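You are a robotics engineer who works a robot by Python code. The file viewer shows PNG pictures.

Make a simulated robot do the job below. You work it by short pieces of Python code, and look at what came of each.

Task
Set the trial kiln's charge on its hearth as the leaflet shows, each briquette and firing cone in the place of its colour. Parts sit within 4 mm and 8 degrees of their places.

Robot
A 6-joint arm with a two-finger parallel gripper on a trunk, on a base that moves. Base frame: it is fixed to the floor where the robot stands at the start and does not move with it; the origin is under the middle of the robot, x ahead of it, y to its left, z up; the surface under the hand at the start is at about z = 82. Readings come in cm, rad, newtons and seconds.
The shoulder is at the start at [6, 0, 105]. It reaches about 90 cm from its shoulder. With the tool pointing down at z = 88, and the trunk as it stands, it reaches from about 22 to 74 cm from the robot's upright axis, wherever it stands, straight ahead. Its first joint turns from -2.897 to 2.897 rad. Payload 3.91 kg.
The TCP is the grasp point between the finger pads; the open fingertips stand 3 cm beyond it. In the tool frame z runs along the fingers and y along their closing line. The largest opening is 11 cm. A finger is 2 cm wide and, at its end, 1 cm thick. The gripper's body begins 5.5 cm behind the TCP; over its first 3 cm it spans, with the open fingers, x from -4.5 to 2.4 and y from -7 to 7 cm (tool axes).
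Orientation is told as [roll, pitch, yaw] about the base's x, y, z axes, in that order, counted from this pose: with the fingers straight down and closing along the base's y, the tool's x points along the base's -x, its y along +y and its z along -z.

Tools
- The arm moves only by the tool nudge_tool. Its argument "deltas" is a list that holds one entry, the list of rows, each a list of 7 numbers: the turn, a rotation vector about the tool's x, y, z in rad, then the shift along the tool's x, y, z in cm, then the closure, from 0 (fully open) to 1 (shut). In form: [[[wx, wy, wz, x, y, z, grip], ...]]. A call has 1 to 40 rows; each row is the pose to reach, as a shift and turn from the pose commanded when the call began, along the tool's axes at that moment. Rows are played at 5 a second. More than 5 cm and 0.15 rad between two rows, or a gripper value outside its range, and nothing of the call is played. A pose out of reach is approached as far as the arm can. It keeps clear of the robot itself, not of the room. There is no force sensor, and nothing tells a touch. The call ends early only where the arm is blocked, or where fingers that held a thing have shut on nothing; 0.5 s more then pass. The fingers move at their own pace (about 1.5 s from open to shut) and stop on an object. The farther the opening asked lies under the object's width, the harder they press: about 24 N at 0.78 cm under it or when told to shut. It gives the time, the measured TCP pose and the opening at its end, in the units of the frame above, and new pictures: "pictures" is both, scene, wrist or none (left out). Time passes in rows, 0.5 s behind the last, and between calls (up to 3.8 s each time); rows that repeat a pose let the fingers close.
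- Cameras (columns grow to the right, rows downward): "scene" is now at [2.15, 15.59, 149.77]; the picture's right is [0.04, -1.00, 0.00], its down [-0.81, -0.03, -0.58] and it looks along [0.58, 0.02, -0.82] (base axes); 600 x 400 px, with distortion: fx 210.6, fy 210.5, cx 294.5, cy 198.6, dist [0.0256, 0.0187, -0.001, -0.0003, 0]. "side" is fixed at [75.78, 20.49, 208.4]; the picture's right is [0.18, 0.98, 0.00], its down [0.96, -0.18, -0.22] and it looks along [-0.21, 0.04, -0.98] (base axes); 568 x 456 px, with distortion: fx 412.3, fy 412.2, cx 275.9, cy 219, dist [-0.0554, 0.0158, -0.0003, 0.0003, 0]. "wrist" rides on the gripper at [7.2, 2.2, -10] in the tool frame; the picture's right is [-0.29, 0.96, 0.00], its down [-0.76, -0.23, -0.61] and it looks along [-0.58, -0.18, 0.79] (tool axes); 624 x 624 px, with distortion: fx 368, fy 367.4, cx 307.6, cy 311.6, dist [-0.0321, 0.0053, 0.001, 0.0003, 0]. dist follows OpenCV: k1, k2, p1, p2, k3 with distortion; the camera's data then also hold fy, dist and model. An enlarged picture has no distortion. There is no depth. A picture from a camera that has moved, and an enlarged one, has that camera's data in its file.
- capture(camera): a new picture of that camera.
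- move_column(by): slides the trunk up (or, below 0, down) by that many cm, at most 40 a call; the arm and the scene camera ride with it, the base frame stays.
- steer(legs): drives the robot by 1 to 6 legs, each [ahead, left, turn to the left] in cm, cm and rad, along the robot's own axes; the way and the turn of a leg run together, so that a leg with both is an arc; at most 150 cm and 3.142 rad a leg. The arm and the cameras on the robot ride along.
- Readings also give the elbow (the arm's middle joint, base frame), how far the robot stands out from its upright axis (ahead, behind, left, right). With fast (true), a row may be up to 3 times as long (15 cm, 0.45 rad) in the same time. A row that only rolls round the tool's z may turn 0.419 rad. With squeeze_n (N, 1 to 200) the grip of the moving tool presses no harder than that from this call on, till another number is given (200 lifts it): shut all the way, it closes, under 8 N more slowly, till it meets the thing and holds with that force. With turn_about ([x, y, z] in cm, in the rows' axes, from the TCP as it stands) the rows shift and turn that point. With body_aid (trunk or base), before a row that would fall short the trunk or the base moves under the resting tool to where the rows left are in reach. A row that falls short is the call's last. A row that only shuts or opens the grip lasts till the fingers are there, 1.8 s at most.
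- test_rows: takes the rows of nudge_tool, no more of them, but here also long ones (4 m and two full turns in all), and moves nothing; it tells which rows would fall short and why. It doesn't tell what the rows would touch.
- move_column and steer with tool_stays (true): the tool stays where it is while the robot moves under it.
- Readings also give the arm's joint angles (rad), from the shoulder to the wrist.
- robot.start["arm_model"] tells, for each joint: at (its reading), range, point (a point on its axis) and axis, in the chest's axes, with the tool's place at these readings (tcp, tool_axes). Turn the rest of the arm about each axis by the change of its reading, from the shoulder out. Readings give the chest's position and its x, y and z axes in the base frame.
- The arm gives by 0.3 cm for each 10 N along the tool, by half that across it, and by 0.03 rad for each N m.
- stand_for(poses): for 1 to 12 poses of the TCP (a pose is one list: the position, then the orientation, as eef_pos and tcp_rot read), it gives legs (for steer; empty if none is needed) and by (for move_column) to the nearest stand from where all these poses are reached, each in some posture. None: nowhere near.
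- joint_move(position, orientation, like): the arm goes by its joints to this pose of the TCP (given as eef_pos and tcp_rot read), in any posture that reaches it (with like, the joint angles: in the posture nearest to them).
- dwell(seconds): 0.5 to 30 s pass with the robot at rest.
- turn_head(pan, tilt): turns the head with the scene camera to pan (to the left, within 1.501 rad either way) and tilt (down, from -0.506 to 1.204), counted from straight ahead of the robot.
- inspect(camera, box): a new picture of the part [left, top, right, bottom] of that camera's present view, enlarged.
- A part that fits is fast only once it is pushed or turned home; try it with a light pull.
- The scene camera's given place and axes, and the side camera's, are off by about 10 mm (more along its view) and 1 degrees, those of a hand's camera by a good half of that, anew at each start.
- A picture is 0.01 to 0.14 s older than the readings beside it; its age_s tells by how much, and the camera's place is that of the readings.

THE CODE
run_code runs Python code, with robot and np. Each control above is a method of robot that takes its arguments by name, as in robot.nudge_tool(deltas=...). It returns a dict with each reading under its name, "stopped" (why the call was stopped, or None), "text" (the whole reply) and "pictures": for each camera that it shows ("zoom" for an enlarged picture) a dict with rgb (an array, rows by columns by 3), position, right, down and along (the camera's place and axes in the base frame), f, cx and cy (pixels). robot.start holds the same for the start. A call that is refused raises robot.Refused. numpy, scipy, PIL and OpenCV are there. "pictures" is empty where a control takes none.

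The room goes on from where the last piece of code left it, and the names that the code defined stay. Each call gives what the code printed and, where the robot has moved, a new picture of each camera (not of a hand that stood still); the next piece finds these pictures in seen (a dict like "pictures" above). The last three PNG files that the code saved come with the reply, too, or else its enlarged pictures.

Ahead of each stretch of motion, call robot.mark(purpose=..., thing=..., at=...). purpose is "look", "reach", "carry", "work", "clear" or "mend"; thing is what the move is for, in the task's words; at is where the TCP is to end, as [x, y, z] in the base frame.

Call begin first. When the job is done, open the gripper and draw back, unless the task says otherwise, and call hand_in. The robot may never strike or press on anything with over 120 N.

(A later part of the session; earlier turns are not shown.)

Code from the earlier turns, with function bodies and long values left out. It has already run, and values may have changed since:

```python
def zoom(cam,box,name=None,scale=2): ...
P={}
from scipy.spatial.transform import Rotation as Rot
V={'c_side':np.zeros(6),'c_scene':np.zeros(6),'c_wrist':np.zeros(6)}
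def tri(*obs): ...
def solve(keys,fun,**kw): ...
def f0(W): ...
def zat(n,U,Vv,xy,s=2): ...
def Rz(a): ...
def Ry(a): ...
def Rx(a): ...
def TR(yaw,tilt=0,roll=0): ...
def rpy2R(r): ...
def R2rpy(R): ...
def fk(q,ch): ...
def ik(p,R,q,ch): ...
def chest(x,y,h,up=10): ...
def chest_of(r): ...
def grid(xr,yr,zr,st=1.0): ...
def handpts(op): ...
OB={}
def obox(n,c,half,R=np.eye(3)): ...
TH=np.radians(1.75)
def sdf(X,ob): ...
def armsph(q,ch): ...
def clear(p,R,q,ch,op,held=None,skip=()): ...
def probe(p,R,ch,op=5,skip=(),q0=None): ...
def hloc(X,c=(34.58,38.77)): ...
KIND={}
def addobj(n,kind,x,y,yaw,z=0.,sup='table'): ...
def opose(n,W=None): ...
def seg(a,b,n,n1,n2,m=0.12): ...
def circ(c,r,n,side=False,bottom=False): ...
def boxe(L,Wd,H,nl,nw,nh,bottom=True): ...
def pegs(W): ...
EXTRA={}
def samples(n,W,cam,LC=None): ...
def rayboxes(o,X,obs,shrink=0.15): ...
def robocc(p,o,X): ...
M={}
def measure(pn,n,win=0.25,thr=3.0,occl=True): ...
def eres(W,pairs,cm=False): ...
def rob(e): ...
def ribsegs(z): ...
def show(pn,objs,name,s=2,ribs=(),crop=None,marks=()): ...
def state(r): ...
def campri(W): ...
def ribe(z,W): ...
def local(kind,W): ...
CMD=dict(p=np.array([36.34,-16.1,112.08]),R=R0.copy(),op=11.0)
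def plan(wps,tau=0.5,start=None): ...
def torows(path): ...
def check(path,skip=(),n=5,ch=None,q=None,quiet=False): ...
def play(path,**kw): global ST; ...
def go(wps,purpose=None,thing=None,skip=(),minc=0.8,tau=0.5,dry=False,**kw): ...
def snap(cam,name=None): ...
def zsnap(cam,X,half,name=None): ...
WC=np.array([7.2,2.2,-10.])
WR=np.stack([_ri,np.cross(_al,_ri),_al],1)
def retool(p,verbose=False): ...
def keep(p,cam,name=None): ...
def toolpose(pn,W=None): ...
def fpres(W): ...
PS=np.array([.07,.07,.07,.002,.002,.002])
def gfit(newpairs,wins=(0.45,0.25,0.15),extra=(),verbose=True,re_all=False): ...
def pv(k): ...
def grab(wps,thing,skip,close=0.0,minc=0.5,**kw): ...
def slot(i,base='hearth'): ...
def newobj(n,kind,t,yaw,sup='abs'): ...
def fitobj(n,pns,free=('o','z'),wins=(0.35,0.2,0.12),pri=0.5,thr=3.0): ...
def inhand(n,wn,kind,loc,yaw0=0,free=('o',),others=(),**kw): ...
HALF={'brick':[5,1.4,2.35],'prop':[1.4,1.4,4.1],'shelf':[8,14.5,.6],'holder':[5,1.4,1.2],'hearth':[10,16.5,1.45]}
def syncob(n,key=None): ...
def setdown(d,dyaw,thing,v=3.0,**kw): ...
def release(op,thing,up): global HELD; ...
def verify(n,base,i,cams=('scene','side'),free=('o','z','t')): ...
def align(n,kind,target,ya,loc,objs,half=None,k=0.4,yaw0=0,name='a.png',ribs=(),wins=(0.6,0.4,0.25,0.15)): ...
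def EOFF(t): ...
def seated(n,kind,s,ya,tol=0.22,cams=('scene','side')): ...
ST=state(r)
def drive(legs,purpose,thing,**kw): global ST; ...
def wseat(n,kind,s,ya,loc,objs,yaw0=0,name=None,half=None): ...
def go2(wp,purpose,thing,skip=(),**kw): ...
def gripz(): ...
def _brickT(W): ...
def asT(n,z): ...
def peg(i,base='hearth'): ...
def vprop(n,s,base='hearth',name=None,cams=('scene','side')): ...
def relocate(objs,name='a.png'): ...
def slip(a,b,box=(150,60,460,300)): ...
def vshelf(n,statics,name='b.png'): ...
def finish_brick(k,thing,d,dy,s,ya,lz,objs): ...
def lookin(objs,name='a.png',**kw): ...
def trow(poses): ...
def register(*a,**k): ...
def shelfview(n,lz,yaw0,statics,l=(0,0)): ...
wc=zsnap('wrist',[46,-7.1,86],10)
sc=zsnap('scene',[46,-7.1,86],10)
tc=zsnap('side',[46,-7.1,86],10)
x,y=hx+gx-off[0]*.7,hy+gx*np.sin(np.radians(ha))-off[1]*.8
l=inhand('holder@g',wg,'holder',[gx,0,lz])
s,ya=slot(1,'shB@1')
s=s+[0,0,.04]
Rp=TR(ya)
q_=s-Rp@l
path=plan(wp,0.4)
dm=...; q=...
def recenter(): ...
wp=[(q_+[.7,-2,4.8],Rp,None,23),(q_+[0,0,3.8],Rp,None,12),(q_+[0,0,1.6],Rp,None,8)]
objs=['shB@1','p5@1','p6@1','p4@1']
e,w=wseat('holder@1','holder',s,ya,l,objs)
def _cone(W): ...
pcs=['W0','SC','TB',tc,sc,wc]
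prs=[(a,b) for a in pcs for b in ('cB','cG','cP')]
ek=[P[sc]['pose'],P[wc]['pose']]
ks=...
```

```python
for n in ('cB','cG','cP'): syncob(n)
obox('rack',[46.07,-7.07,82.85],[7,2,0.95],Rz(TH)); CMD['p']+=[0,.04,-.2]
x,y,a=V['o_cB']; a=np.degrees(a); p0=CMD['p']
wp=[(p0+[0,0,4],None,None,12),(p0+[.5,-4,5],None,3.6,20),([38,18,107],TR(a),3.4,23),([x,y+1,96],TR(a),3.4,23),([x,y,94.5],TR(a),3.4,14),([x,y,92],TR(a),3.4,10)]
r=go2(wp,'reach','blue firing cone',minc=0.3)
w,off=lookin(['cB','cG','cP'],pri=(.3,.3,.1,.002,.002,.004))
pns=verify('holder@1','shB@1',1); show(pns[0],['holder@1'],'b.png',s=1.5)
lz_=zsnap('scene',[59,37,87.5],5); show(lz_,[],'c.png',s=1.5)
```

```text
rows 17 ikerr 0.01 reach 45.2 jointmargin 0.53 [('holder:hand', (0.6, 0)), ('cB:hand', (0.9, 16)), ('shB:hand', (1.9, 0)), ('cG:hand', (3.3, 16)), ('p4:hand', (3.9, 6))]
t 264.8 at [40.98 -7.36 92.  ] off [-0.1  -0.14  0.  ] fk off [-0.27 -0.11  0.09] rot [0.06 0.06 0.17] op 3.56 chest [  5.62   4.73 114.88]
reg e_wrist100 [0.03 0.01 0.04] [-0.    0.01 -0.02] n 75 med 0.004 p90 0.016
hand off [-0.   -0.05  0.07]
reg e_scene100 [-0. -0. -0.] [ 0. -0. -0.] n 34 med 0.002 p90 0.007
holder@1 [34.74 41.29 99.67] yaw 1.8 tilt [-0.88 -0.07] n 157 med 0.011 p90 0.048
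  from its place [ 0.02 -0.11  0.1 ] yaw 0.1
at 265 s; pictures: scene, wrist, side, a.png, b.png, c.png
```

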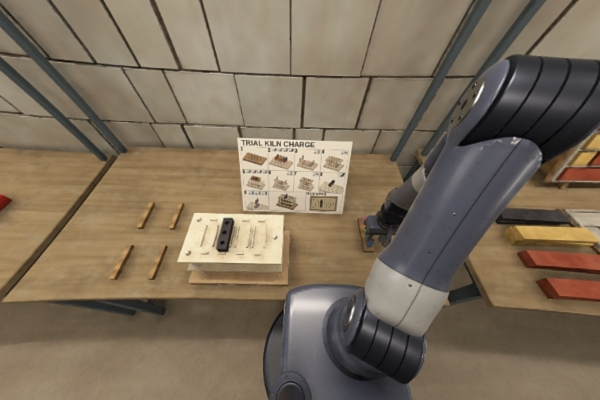

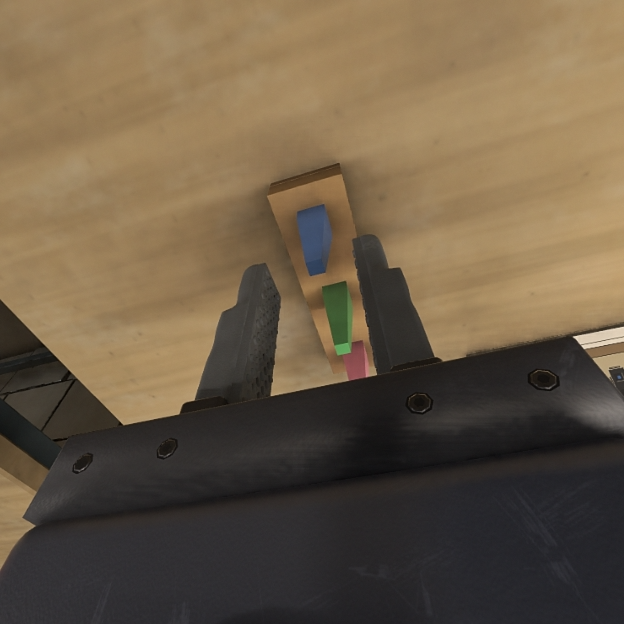

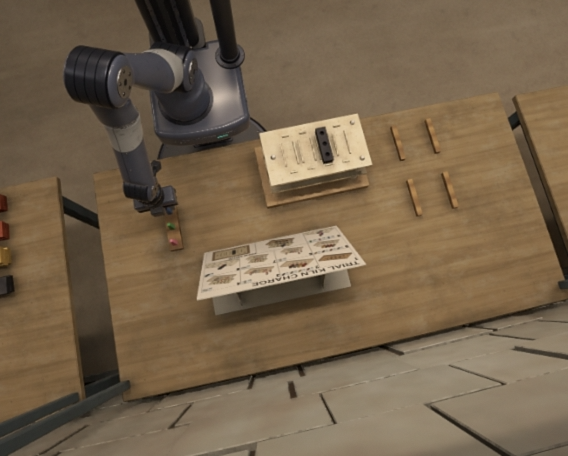

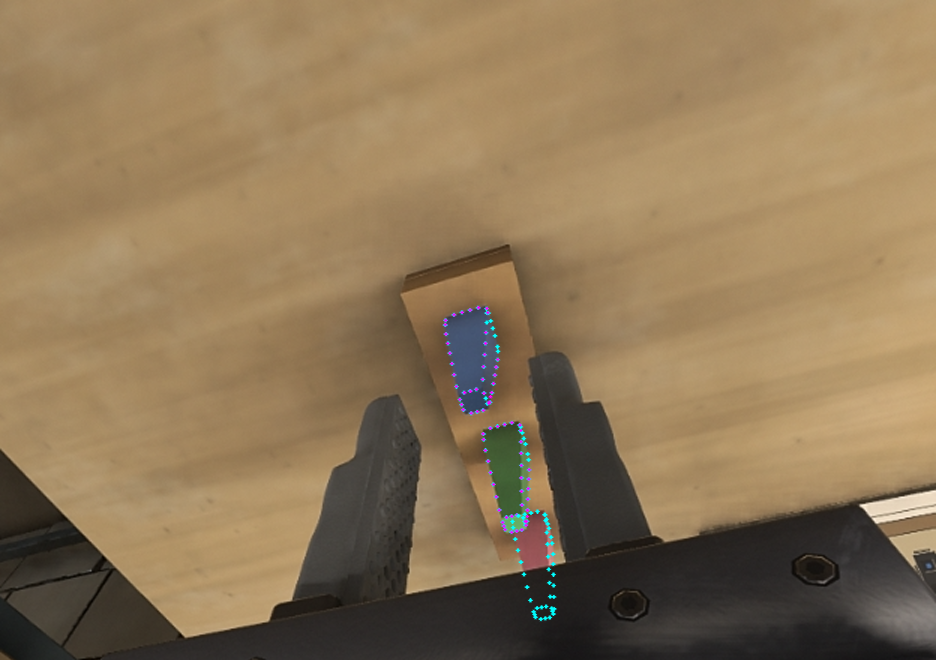

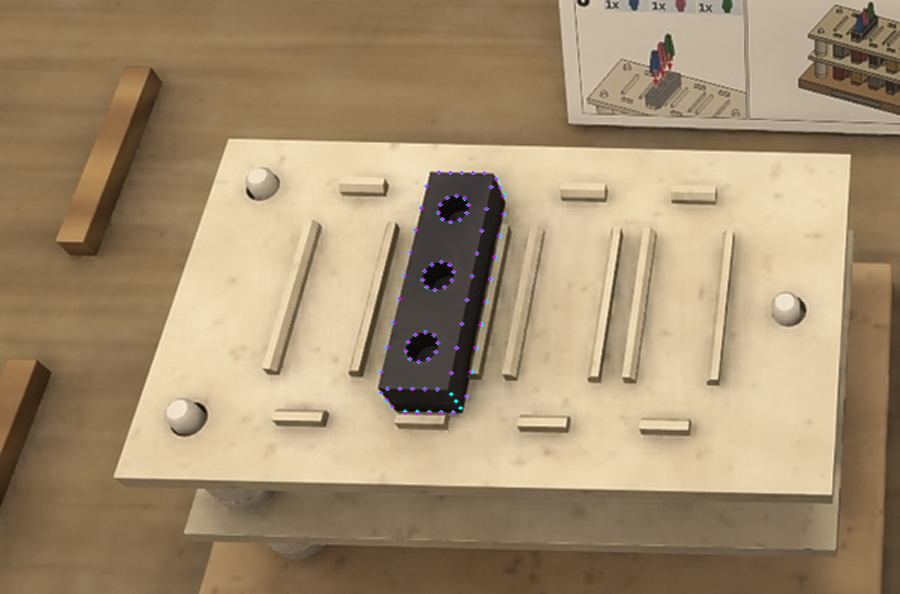

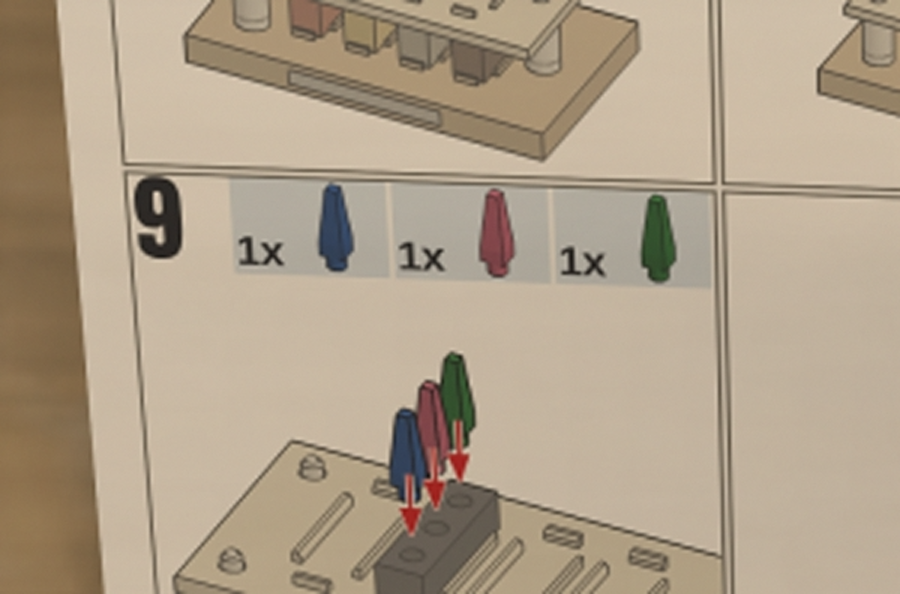

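```python
EXTRA['holderT']=lambda W:boxe(*W['d_holder'][:3],9,5,0,False)+[circ([i*W['d_holder'][3],0,W['d_holder'][2]],W['d_holder'][4],14) for i in (-1,0,1)]; HALF['holderT']=HALF['holder']
KIND['holder@1']='holderT'; V['t_holder@1'][:]=0
for k in [k for k in M if k[1]=='holder@1']: M.pop(k)
fitobj('holder@1',pns,('o','z')); syncob('holder@1')
def hole(i): t,R=opose('holder@1'); return t+R@[i*V['d_holder'][3],0,V['d_holder'][2]],np.degrees(V['o_holder@1'][2])
x-=off[0]*.7; y-=off[1]*.7
r=grab([([x,y,88.5],TR(a),3.2,9),([x,y,87.05],TR(a),3.0,5)],'blue firing cone',['cB','rack']); assert 1.2<ST['op']<1.7
lz=gripz()-opose('cB')[0][2]; print(lz); wg=snap('wrist'); l=inhand('cB@g',wg,'cone',[0,0,lz],free=('o','z'))
CON=np.r_[grid((-.75,.75),(-.75,.75),(-1.7,3.3)),grid((-.5,.5),(-.5,.5),(3.3,4.7))]; HELD=CON; OB.pop('cB'); s,ya=hole(-1); Rp=TR(ya); q_=s-Rp@l
wp=[([x,y,89.3],None,None,5),([x,y,91],None,None,12),([x-1,y+5,99],None,None,23),([36,20,109],Rp,None,23),(q_+[.3,-1.5,4.8],Rp,None,23),(q_+[0,0,4],Rp,None,12),(q_+[0,0,2.1],Rp,None,7)]
r=go2(wp,'carry','blue firing cone',skip=['rack','table'],minc=0.5)
objs=['holder@1','shB@1']
d,dy,w=align('cB@h','cone',s,ya,l,objs,k=0.7,half=[.78,.78,2.6])
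fitobj('cB@h',[w],('o','z','t')); print(s-opose('cB@h')[0])
s_=zsnap('scene',s+[0,0,2],6); show(s_,['cB@h','holder@1'],'b.png',s=1.5)
```

```text
holder@1 [34.73 41.32 99.67] yaw 1.8 tilt [0. 0.] n 139 med 0.008 p90 0.032
rows 5 ikerr 0.00 reach 32.6 jointmargin 0.62 [('table:hand', (2.0, 4)), ('cG:hand', (3.2, 4)), ('cP:hand', (7.0, 4)), ('plat:hand', (7.5, 1)), ('pole:arm', (8.6, 4))]
t 266.7 at [41.05 -7.35 87.16] off [-0.04 -0.16  0.11] fk off [-0.12 -0.17  0.19] rot [0.05 0.17 0.17] op 1.37 chest [  5.64   4.74 114.88]
3.383346462646415
cB@g [41.15 -7.4  83.72] yaw -4.3 tilt [0. 0.] n 15 med 0.009 p90 0.029
  in tool [-0.07 -0.11  3.39] dyaw -6.4
rows 19 ikerr 0.00 reach 43.9 jointmargin 0.51 [('holder:held', (0.9, 18)), ('holder:hand', (2.6, 18)), ('cG:hand', (3.1, 0)), ('shB:held', (3.3, 18)), ('cG:held', (3.5, 2))]
t 271.0 at [ 31.35  41.49 107.72] off [-0.12  0.16  0.08] fk off [-0.12  0.11  0.11] rot [-0.07  0.28  0.05] op 1.37 chest [  5.62   4.74 114.96]
reg e_wrist102 [ 0.03  0.1  -0.03] [-0.07  0.03  0.  ] n 38 med 0.003 p90 0.010
cB@h [ 31.52  41.46 104.26] yaw 1.5 tilt [0. 0.] n 11 med 0.006 p90 0.018
  in tool [-0.09 -0.06  3.39] dyaw -0.4
  to go [ 0.02 -0.24 -2.12] dyaw 0.3 lag [-0.08  0.16  0.08]
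cB@h [ 31.53  41.57 104.18] yaw 3.5 tilt [1.62 0.9 ] n 13 med 0.006 p90 0.032
[ 0.02 -0.35 -2.04]
at 271 s; pictures: scene, wrist, side, a.png, b.png
```

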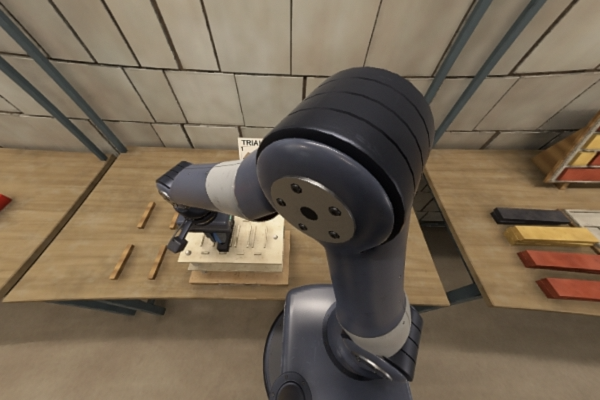

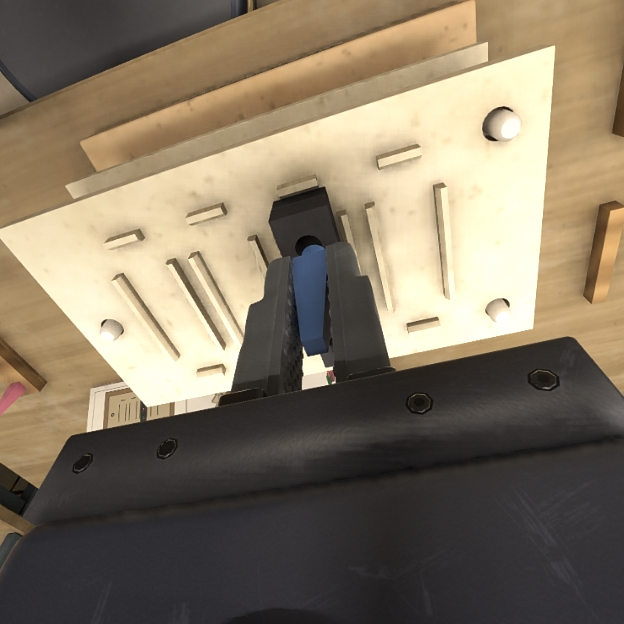

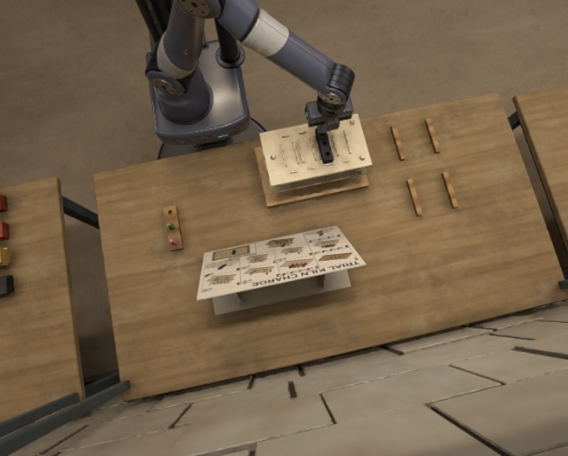

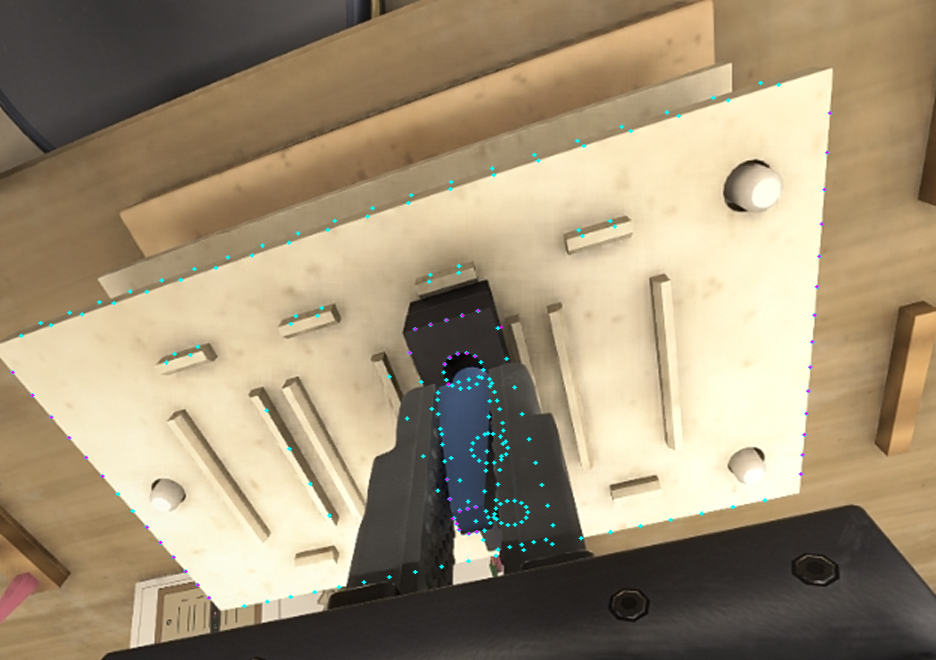

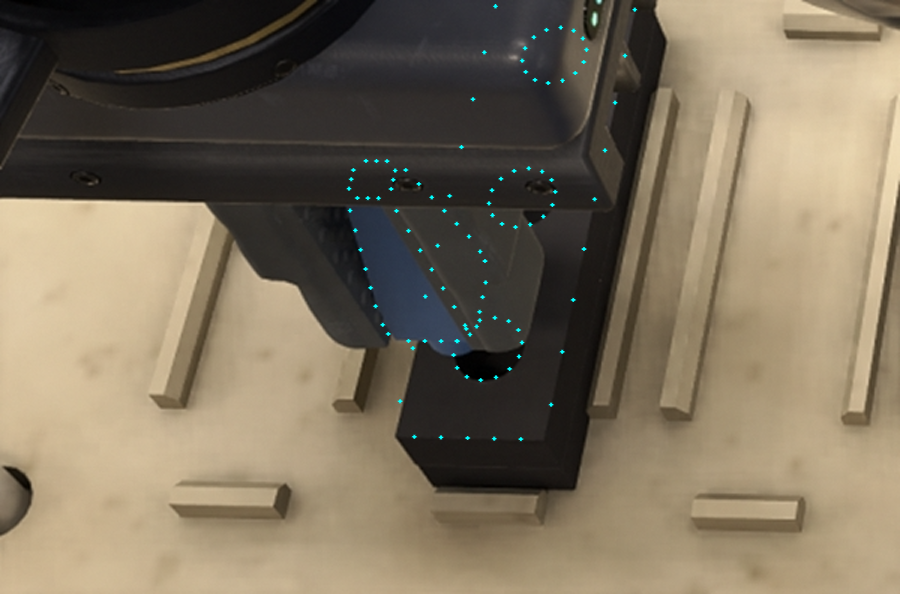

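```python
def pegview(n,i,l,name='a.png'):
    wz=zsnap('wrist',hole(i)[0]+[0,0,2.3],2.6); t,R=toolpose(wz); newobj(n,'cone',t+R@np.array(l),np.degrees(R2rpy(R)[2])); M.pop((wz,n),None)
    c=opose(n)[0]; show(wz,[n,'holder@1'],name,s=1.5,marks=[circ(c-[0,0,1.0],.52,30)[:,:3]]); print('cone',c,'to go',hole(i)[0]-c); return wz
wz=pegview('cB@h',-1,[-.08,-.02,3.39])
```

```text
cone [ 31.51  41.5  104.27] to go [ 0.03 -0.28 -2.13]
at 271 s; pictures: a.png
```

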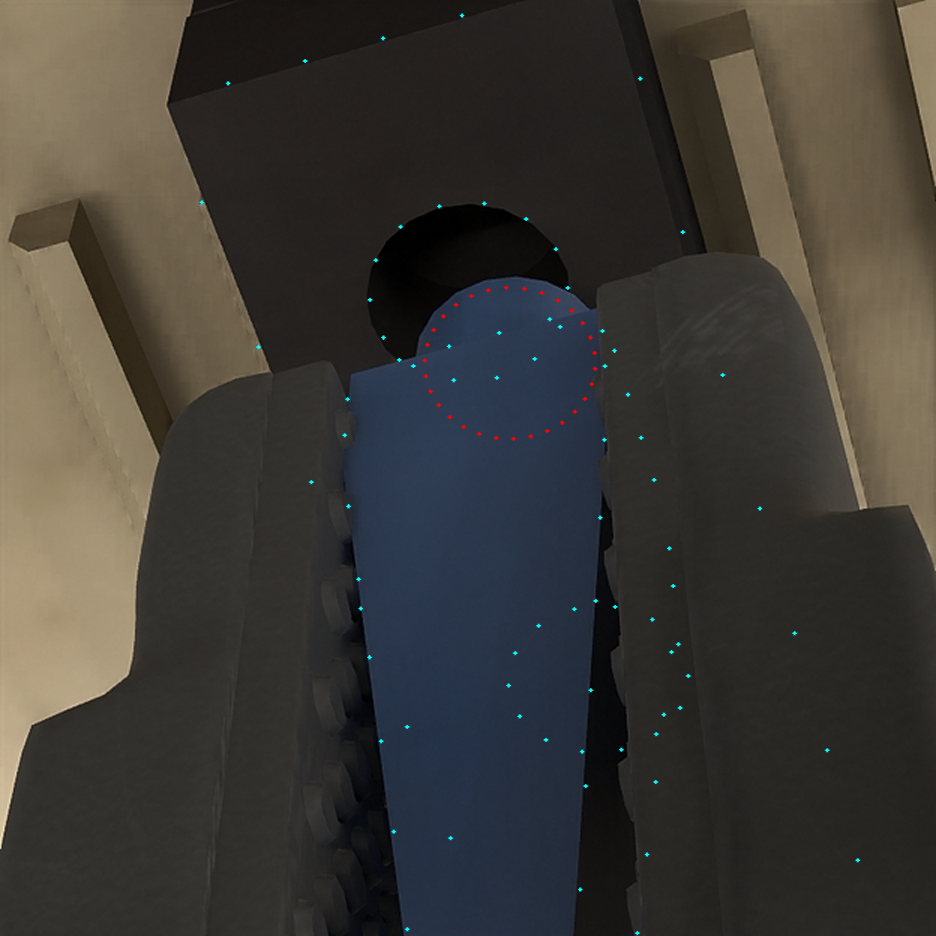

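```python
l=np.array([-.06,0.0,3.39]); p0=CMD['p'].copy(); robot.mark(purpose='carry',thing='blue firing cone',at=[31.5,41.2,105.5])
r=play(plan([(p0+[.03,-.27,-.55],None,None,2.5)],0.3))
def conecheck(n,i,l,name='a.png'):
    w=snap('wrist'); wz=zsnap('wrist',hole(i)[0]+[0,0,1],5); t,R=toolpose(w)
    for pn in (w,wz): P[pn]['OB'][n.split('@')[0]]=(t+R@(np.array(l)-[0,0,1.9]),np.array([.85,.85,3.2]),R)
    register([w,wz],['holder@1','shB@1'],wins=(.4,.25,.12),pri=(.3,.3,.15,.003,.003,.005)); pegview(n,i,l,name); return hole(i)[0]-opose(n)[0]
d=conecheck('cB@h',-1,l)
assert np.abs(d[:2]).max()<0.14
p0=CMD['p'].copy(); r=play(plan([(p0+[d[0]*.8,d[1]*.8,-.25],None,None,1.5),(p0+[d[0]*.8,d[1]*.8,d[2]-.08],None,None,2)],0.3))
d=conecheck('cB@1',-1,l,'b.png')
```

```text
t 271.8 at [ 31.39  41.01 107.48] off [-0.11 -0.05  0.39] fk off [ 0.   -0.13  0.24] rot [-0.01  0.23  0.11] op 1.37 chest [  5.62   4.74 114.96]
reg e_wrist103 [0.07 0.02 0.01] [-0.02  0.04 -0.05] n 38 med 0.004 p90 0.008
cone [ 31.59  41.04 103.85] to go [-0.04  0.18 -1.71]
Traceback (most recent call last):
  File "code72", line 9, in <module>
    assert np.abs(d[:2]).max()<0.14
           ^^^^^^^^^^^^^^^^^^^^^^^^
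AssertionError
at 272 s; pictures: scene, wrist, side, a.png
```

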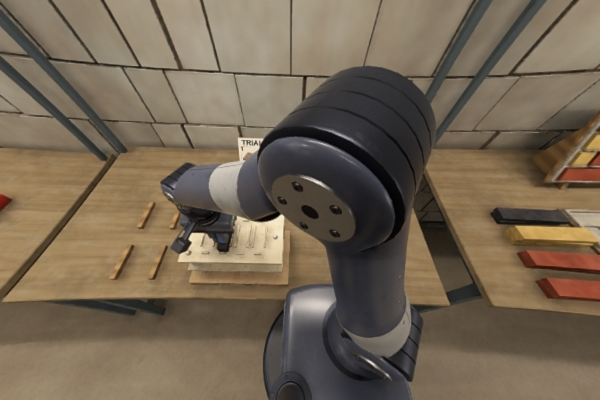

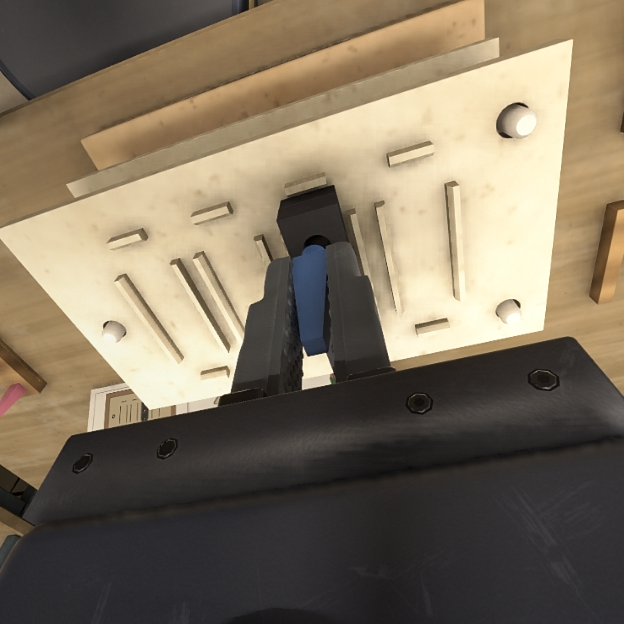

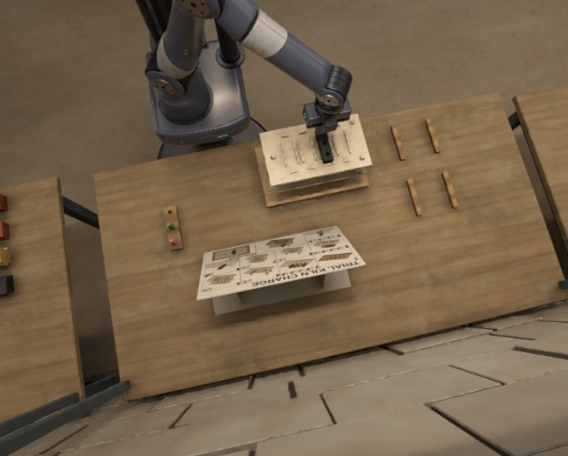

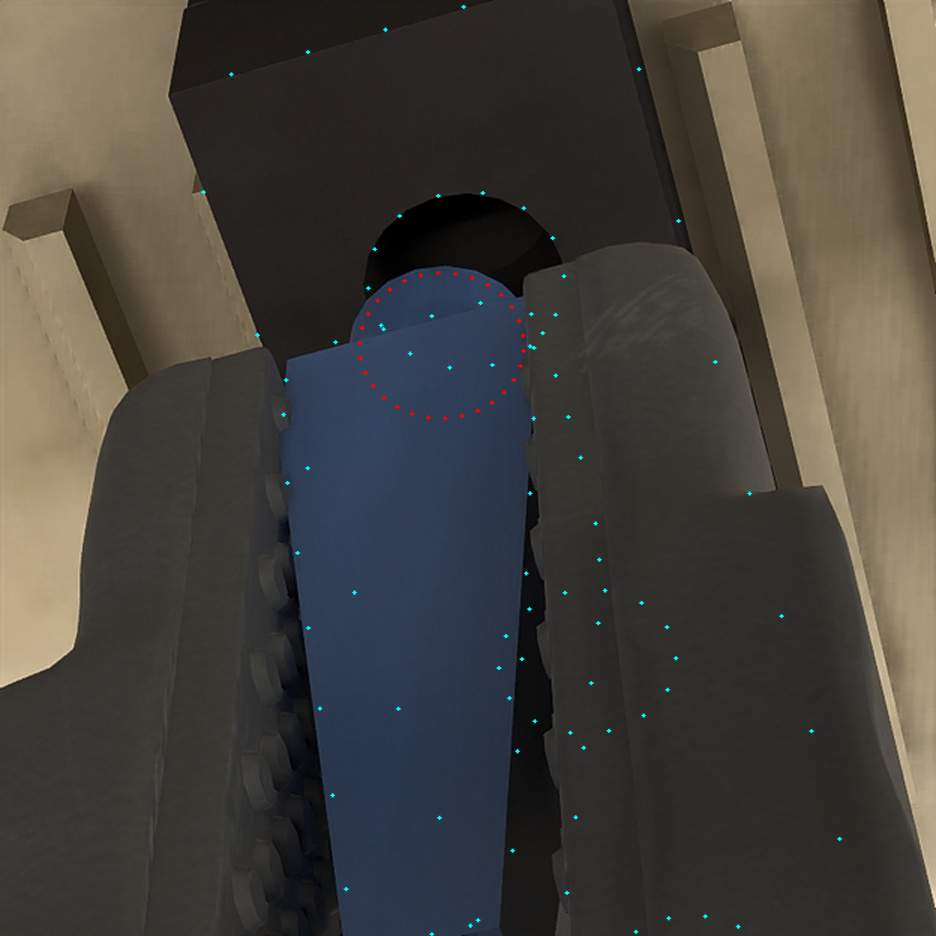

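```python
p0=CMD['p'].copy(); r=play(plan([(p0+[-.03,.11,-.2],None,None,1.2),(p0+[-.03,.11,-.95],None,None,2)],0.3))
d=conecheck('cB@h',-1,l)
assert np.abs(d[:2]).max()<0.13 and d[2]>-0.95
p0=CMD['p'].copy(); r=play(plan([(p0+[0,0,d[2]-.08],None,None,2)],0.3))
d=conecheck('cB@1',-1,l,'b.png')
```

```text
t 273.1 at [ 31.52  41.13 106.31] off [ 0.05 -0.04  0.17] fk off [-0.08 -0.09  0.21] rot [-0.01  0.17 -0.  ] op 1.37 chest [  5.62   4.75 114.96]
reg e_wrist104 [-0.01 -0.04  0.07] [-0.03  0.09  0.03] n 35 med 0.005 p90 0.013
cone [ 31.56  41.15 102.9 ] to go [-0.01  0.07 -0.76]
t 274.1 at [ 31.51  41.17 105.47] off [0.04 0.   0.17] fk off [-0.07 -0.06  0.39] rot [-0.06  0.17 -0.  ] op 1.37 chest [  5.6    4.73 114.97]
reg e_wrist105 [ 0.02 -0.    0.13] [-0.06  0.06 -0.02] n 31 med 0.004 p90 0.012
cone [ 31.58  41.15 102.18] to go [-0.03  0.07 -0.04]
at 274 s; pictures: scene, wrist, side, a.png, b.png
```

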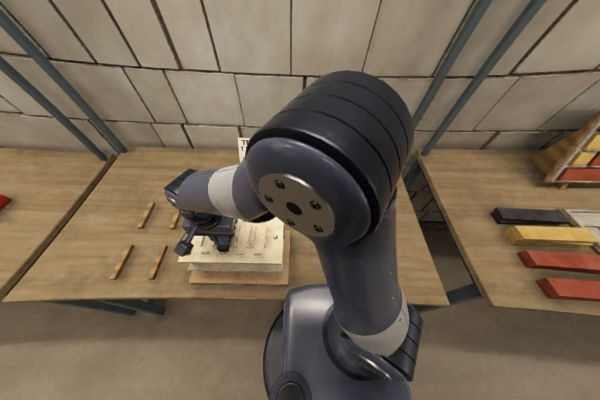

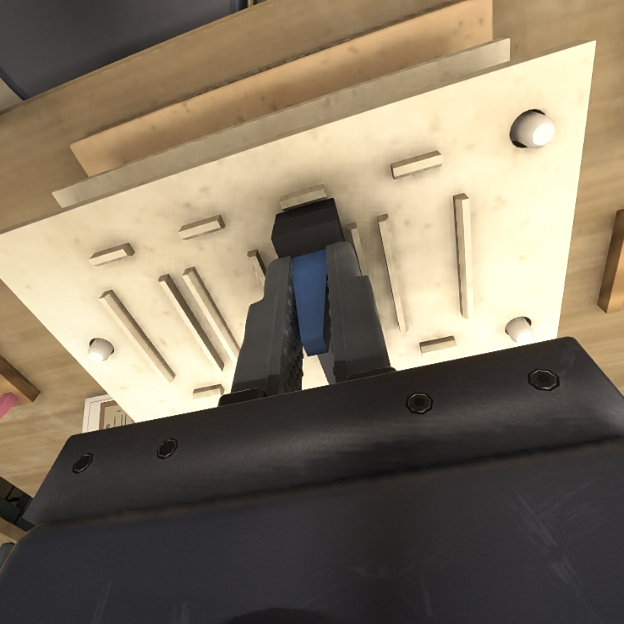

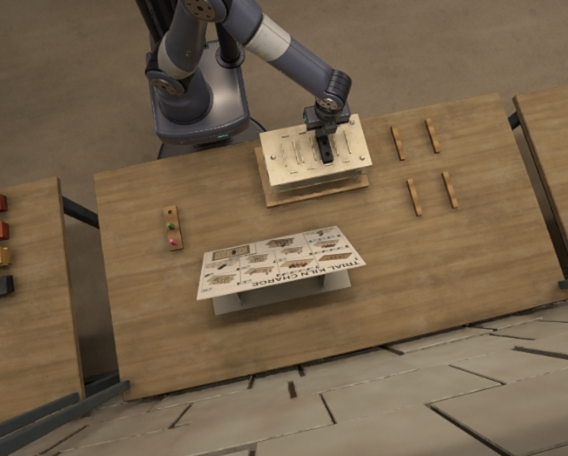

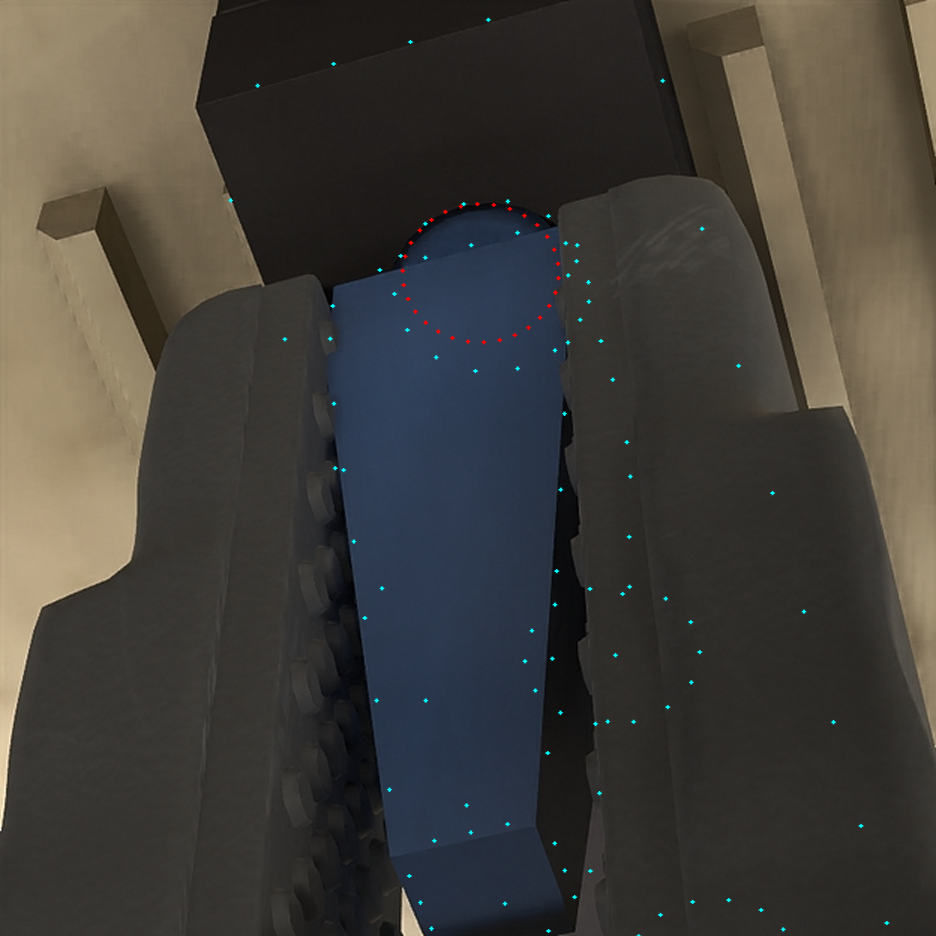

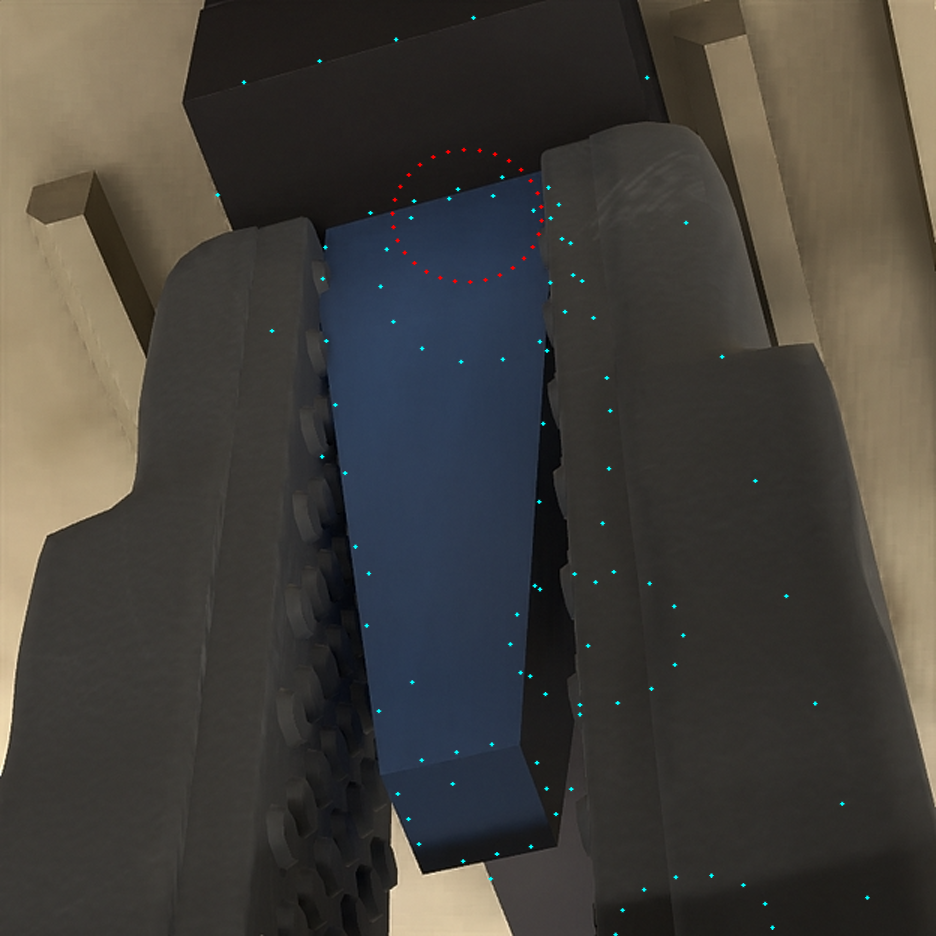

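```python
def next_cone(prev,pthing,n,thing,i,left):
    global HELD
    release(3.0,pthing,6.5); syncob(prev)
    x,y,a=V['o_'+n]; a=np.degrees(a); p0=CMD['p']
    wp=[(p0+[0,0,7],None,None,14),(p0+[1,-4,7.5],None,3.3,20),([(x+p0[0])/2,18,108],TR(a),3.3,23),([x,y+1,96.5],TR(a),3.3,23),([x,y,95],TR(a),3.3,14),([x,y,92],TR(a),3.3,10)]
    go2(wp,'reach',thing,minc=0.5)
    w,off=lookin(left,pri=(.3,.3,.1,.002,.002,.004),name=None); assert np.abs(off).max()<0.35
    c=hole(0)[0]; pns=[zsnap('scene',c,14),zsnap('side',c,9)]; register(pns[0],['shB@1'],wins=(.3,.15),pri=(.15,.15,.1,.002,.002,.002))
    fitobj(prev,pns,('o','z','t'),wins=(.2,.12,.1)); fitobj('holder@1',pns,('o','z'),wins=(.2,.12)); syncob(prev); show(pns[0],[],'b.png',s=1.5)
    assert np.abs(V['t_'+prev]).max()<0.06 and abs(opose(prev)[0][2]-c[2])<0.25
    x-=off[0]*.5; y-=off[1]*.5-.03
    grab([([x,y,88.5],TR(a),3.2,9),([x,y,87.05],TR(a),3.0,5)],thing,[n,'rack']); assert 1.2<ST['op']<1.7
    lz=gripz()-opose(n)[0][2]; wg=snap('wrist'); l=inhand(n+'@g',wg,'cone',[0,0,lz]); l=np.array([l[0]+.02,0,lz]); print(l)
    HELD=CON; OB.pop(n); s,ya=hole(i); Rp=TR(ya); q_=s-Rp@l+[-.02,0,0]
    wp=[([x,y,89.3],None,None,5),([x,y,91],None,None,12),([x-1,y+5,99],None,None,23),([(x+s[0])/2,20,110],Rp,None,23),(q_+[1,-2,7.5],Rp,None,23),(q_+[0,0,6.5],Rp,None,12),(q_+[0,0,3],Rp,None,9),(q_+[0,0,1.7],Rp,None,4)]
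    go2(wp,'carry',thing,skip=['rack','table'],minc=0.3)
    return l,conecheck(n+'@h',i,l)
l,d=next_cone('cB@1','blue firing cone','cP','pink firing cone',0,['cG','cP'])
```

```text
t 274.9 at [ 31.48  41.08 105.27] off [ 0.01 -0.09 -0.03] fk off [-0.05 -0.04  0.17] rot [-0.18  0.17  0.11] op 2.99 chest [  5.62   4.75 114.95]
rows 19 ikerr 0.01 reach 44.4 jointmargin 0.71 [('cB:hand', (0.7, 2)), ('cP:hand', (0.9, 18)), ('holder:hand', (1.2, 0)), ('cG:hand', (3.3, 18)), ('shB:hand', (3.7, 0))]
t 279.3 at [51.01 -7.13 91.81] off [-0.05 -0.2  -0.19] fk off [-0.14 -0.23 -0.02] rot [-0.01  0.17  0.14] op 3.26 chest [  5.63   4.62 114.88]
reg e_wrist107 [-0.09  0.03  0.08] [-0.02 -0.01 -0.1 ] n 75 med 0.005 p90 0.020
hand off [-0.08 -0.11 -0.03]
reg e_scene107 [-0.01  0.   -0.  ] [0.   0.01 0.  ] n 34 med 0.002 p90 0.008
cB@1 [ 31.64  41.23 102.15] yaw 1.9 tilt [0.03 0.11] n 85 med 0.005 p90 0.017
holder@1 [34.77 41.35 99.65] yaw 1.7 tilt [0. 0.] n 102 med 0.009 p90 0.037
rows 5 ikerr 0.01 reach 41.7 jointmargin 0.93 [('table:hand', (2.0, 4)), ('cG:hand', (3.2, 1)), ('leafback:hand', (6.4, 4)), ('leaf:hand', (6.5, 4)), ('pole:arm', (8.6, 4))]
t 281.7 at [51.08 -6.99 87.17] off [-0.02 -0.14  0.12] fk off [-0.14 -0.14  0.05] rot [-0.01  0.29  0.02] op 1.39 chest [  5.64   4.61 114.88]
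cP@g [51.11 -6.95 83.75] yaw -4.1 tilt [0. 0.] n 15 med 0.011 p90 0.048
  in tool [-0.02 -0.06  3.34] dyaw -6.1
[-0.    0.    3.34]
rows 22 ikerr 0.01 reach 46.4 jointmargin 0.78 [('holder:held', (0.4, 21)), ('cB:hand', (1.2, 19)), ('cB:held', (1.6, 21)), ('holder:hand', (2.1, 21)), ('shB:held', (2.9, 21))]
t 287.1 at [ 34.64  41.32 107.33] off [-0.11 -0.03  0.16] fk off [-0.23 -0.18  0.11] rot [-0.06  0.23 -0.28] op 1.39 chest [  5.62   4.77 114.83]
reg e_wrist109 [-0.01 -0.02  0.05] [-0.09  0.08  0.03] n 45 med 0.005 p90 0.012
cone [ 34.64  41.25 103.96] to go [ 0.14  0.1  -1.84]
at 287 s; pictures: scene, wrist, side, b.png, a.png
```

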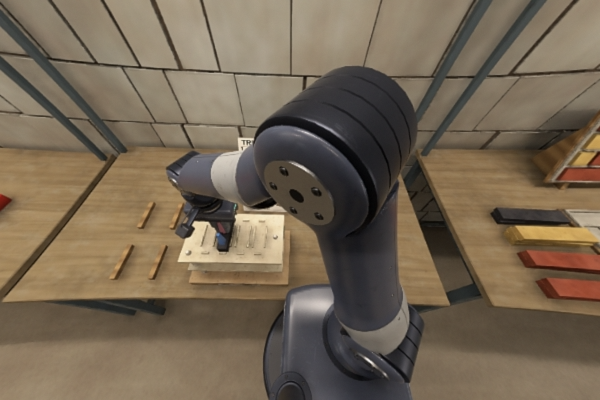

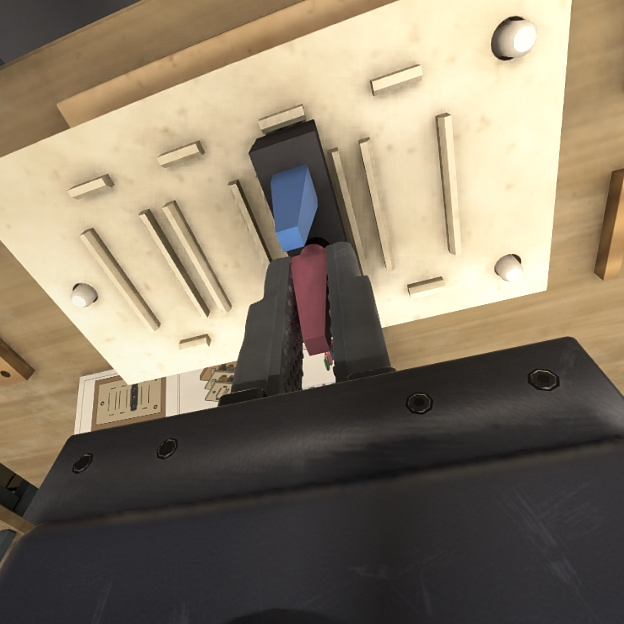

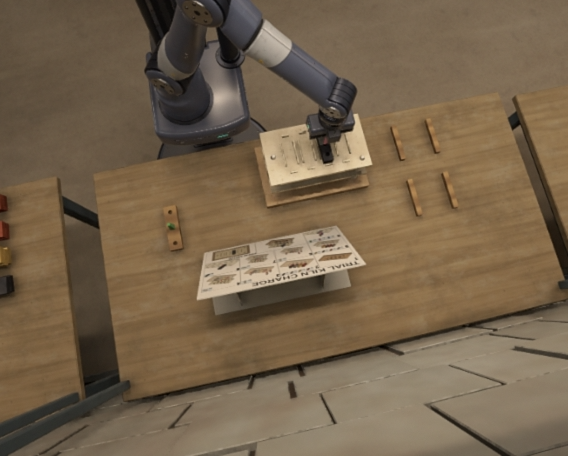

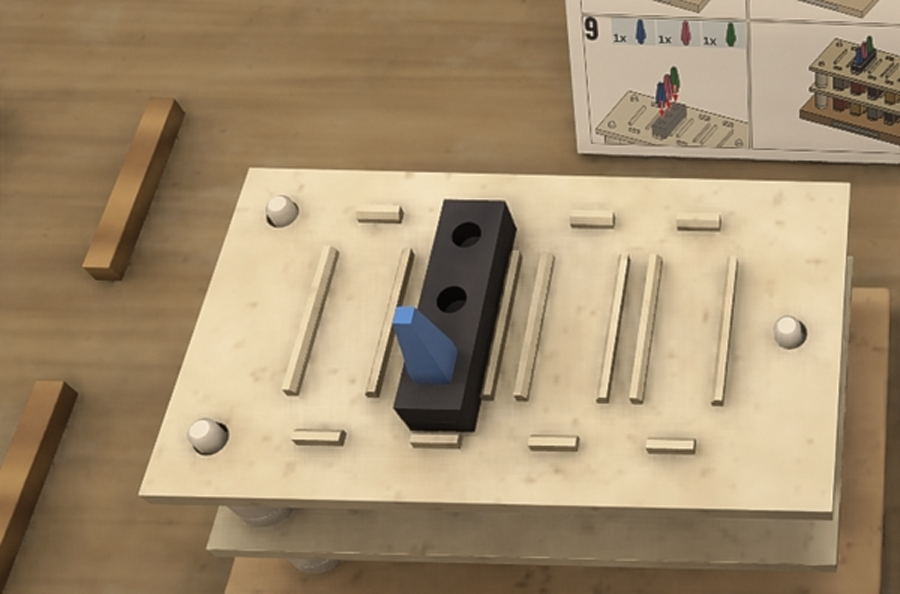

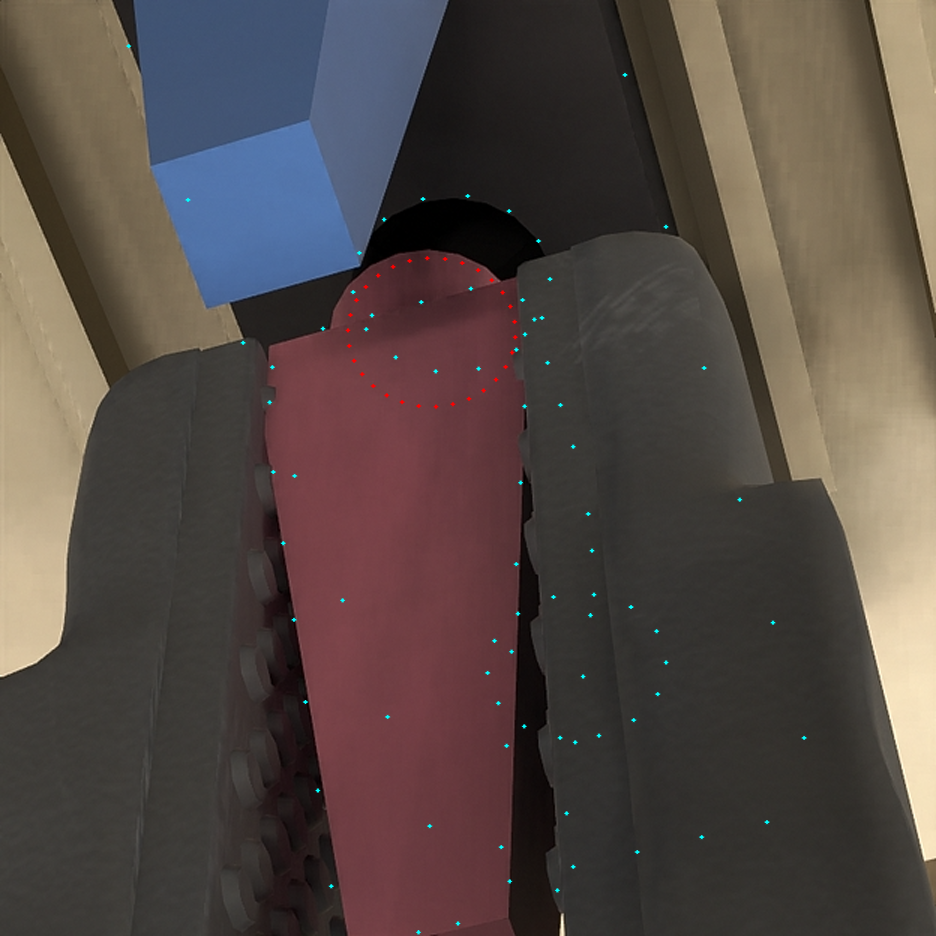

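```python
def insert(n,thing,i,l,dx,dy,dz):
    p0=CMD['p'].copy(); robot.mark(purpose='carry',thing=thing,at=[round(float(v),1) for v in p0+[dx,dy,dz]])
    play(plan([(p0+[dx,dy,-.25],None,None,1.0),(p0+[dx,dy,dz-.06],None,None,2)],0.3))
    return conecheck(n+'@1',i,l,'c.png')
d=insert('cP','pink firing cone',0,l,.12,.11,d[2]); assert np.abs(d).max()<0.2
l,d=next_cone('cP@1','pink firing cone','cG','green firing cone',1,['cG'])
```

```text
t 288.7 at [ 34.83  41.32 105.52] off [-0.04 -0.14  0.25] fk off [-0.15 -0.21  0.23] rot [-0.    0.17 -0.22] op 1.39 chest [  5.61   4.76 114.84]
reg e_wrist110 [-0.04 -0.05  0.11] [-0.12  0.06 -0.09] n 45 med 0.004 p90 0.012
cone [ 34.85  41.3  102.14] to go [-0.08  0.06 -0.02]
t 289.5 at [ 34.76  41.25 105.42] off [-0.11 -0.21  0.15] fk off [-0.15 -0.22  0.12] rot [-0.    0.17 -0.28] op 2.98 chest [  5.62   4.77 114.82]
rows 18 ikerr 0.01 reach 46.2 jointmargin 0.65 [('cP:hand', (0.6, 1)), ('cG:hand', (0.9, 17)), ('holder:hand', (1.2, 0)), ('cB:hand', (1.5, 0)), ('shB:hand', (3.7, 0))]
t 294.2 at [45.96 -7.05 92.22] off [-0.11  0.02  0.22] fk off [-0.04 -0.13  0.09] rot [-0.12  0.17 -0.06] op 3.28 chest [  5.78   4.63 114.87]
reg e_wrist112 [ 0.05 -0.02  0.02] [-0.    0.    0.01] n 36 med 0.004 p90 0.015
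hand off [ 0.02 -0.05  0.09]
reg e_scene112 [-0.01 -0.01 -0.  ] [-0.  0. -0.] n 34 med 0.002 p90 0.007
cP@1 [ 34.86  41.27 102.14] yaw 1.7 tilt [ 0.03 -0.  ] n 83 med 0.006 p90 0.014
holder@1 [34.79 41.34 99.65] yaw 1.6 tilt [0. 0.] n 69 med 0.008 p90 0.043
rows 5 ikerr 0.01 reach 36.9 jointmargin 0.77 [('table:hand', (2.0, 4)), ('pole:arm', (8.6, 4)), ('leafback:hand', (9.9, 4)), ('leaf:hand', (10.1, 4)), ('plat:hand', (12.3, 1))]
t 296.2 at [46.14 -7.04 87.03] off [ 0.08 -0.02 -0.02] fk off [ 0.12 -0.18  0.05] rot [-0.07  0.28 -0.06] op 1.38 chest [  5.79   4.63 114.87]
cG@g [46.04 -7.05 83.76] yaw 2.0 tilt [0. 0.] n 17 med 0.003 p90 0.007
  in tool [ 0.07 -0.01  3.3 ] dyaw 0.2
[0.09 0.   3.3 ]
rows 21 ikerr 0.01 reach 48.1 jointmargin 0.67 [('holder:held', (0.3, 20)), ('cP:hand', (1.3, 18)), ('cP:held', (1.7, 20)), ('holder:hand', (2.0, 20)), ('shB:held', (2.8, 20))]
t 301.4 at [ 37.99  41.48 107.23] off [-0.06  0.05  0.11] fk off [-0.06  0.1   0.02] rot [-0.12  0.28  0.21] op 1.38 chest [  5.74   4.9  114.85]
reg e_wrist114 [-0.04  0.01 -0.02] [-0.09 -0.03 -0.05] n 40 med 0.007 p90 0.011
cone [ 37.87  41.45 103.84] to go [ 0.11 -0.03 -1.72]
at 301 s; pictures: scene, wrist, side, c.png, b.png, a.png
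```

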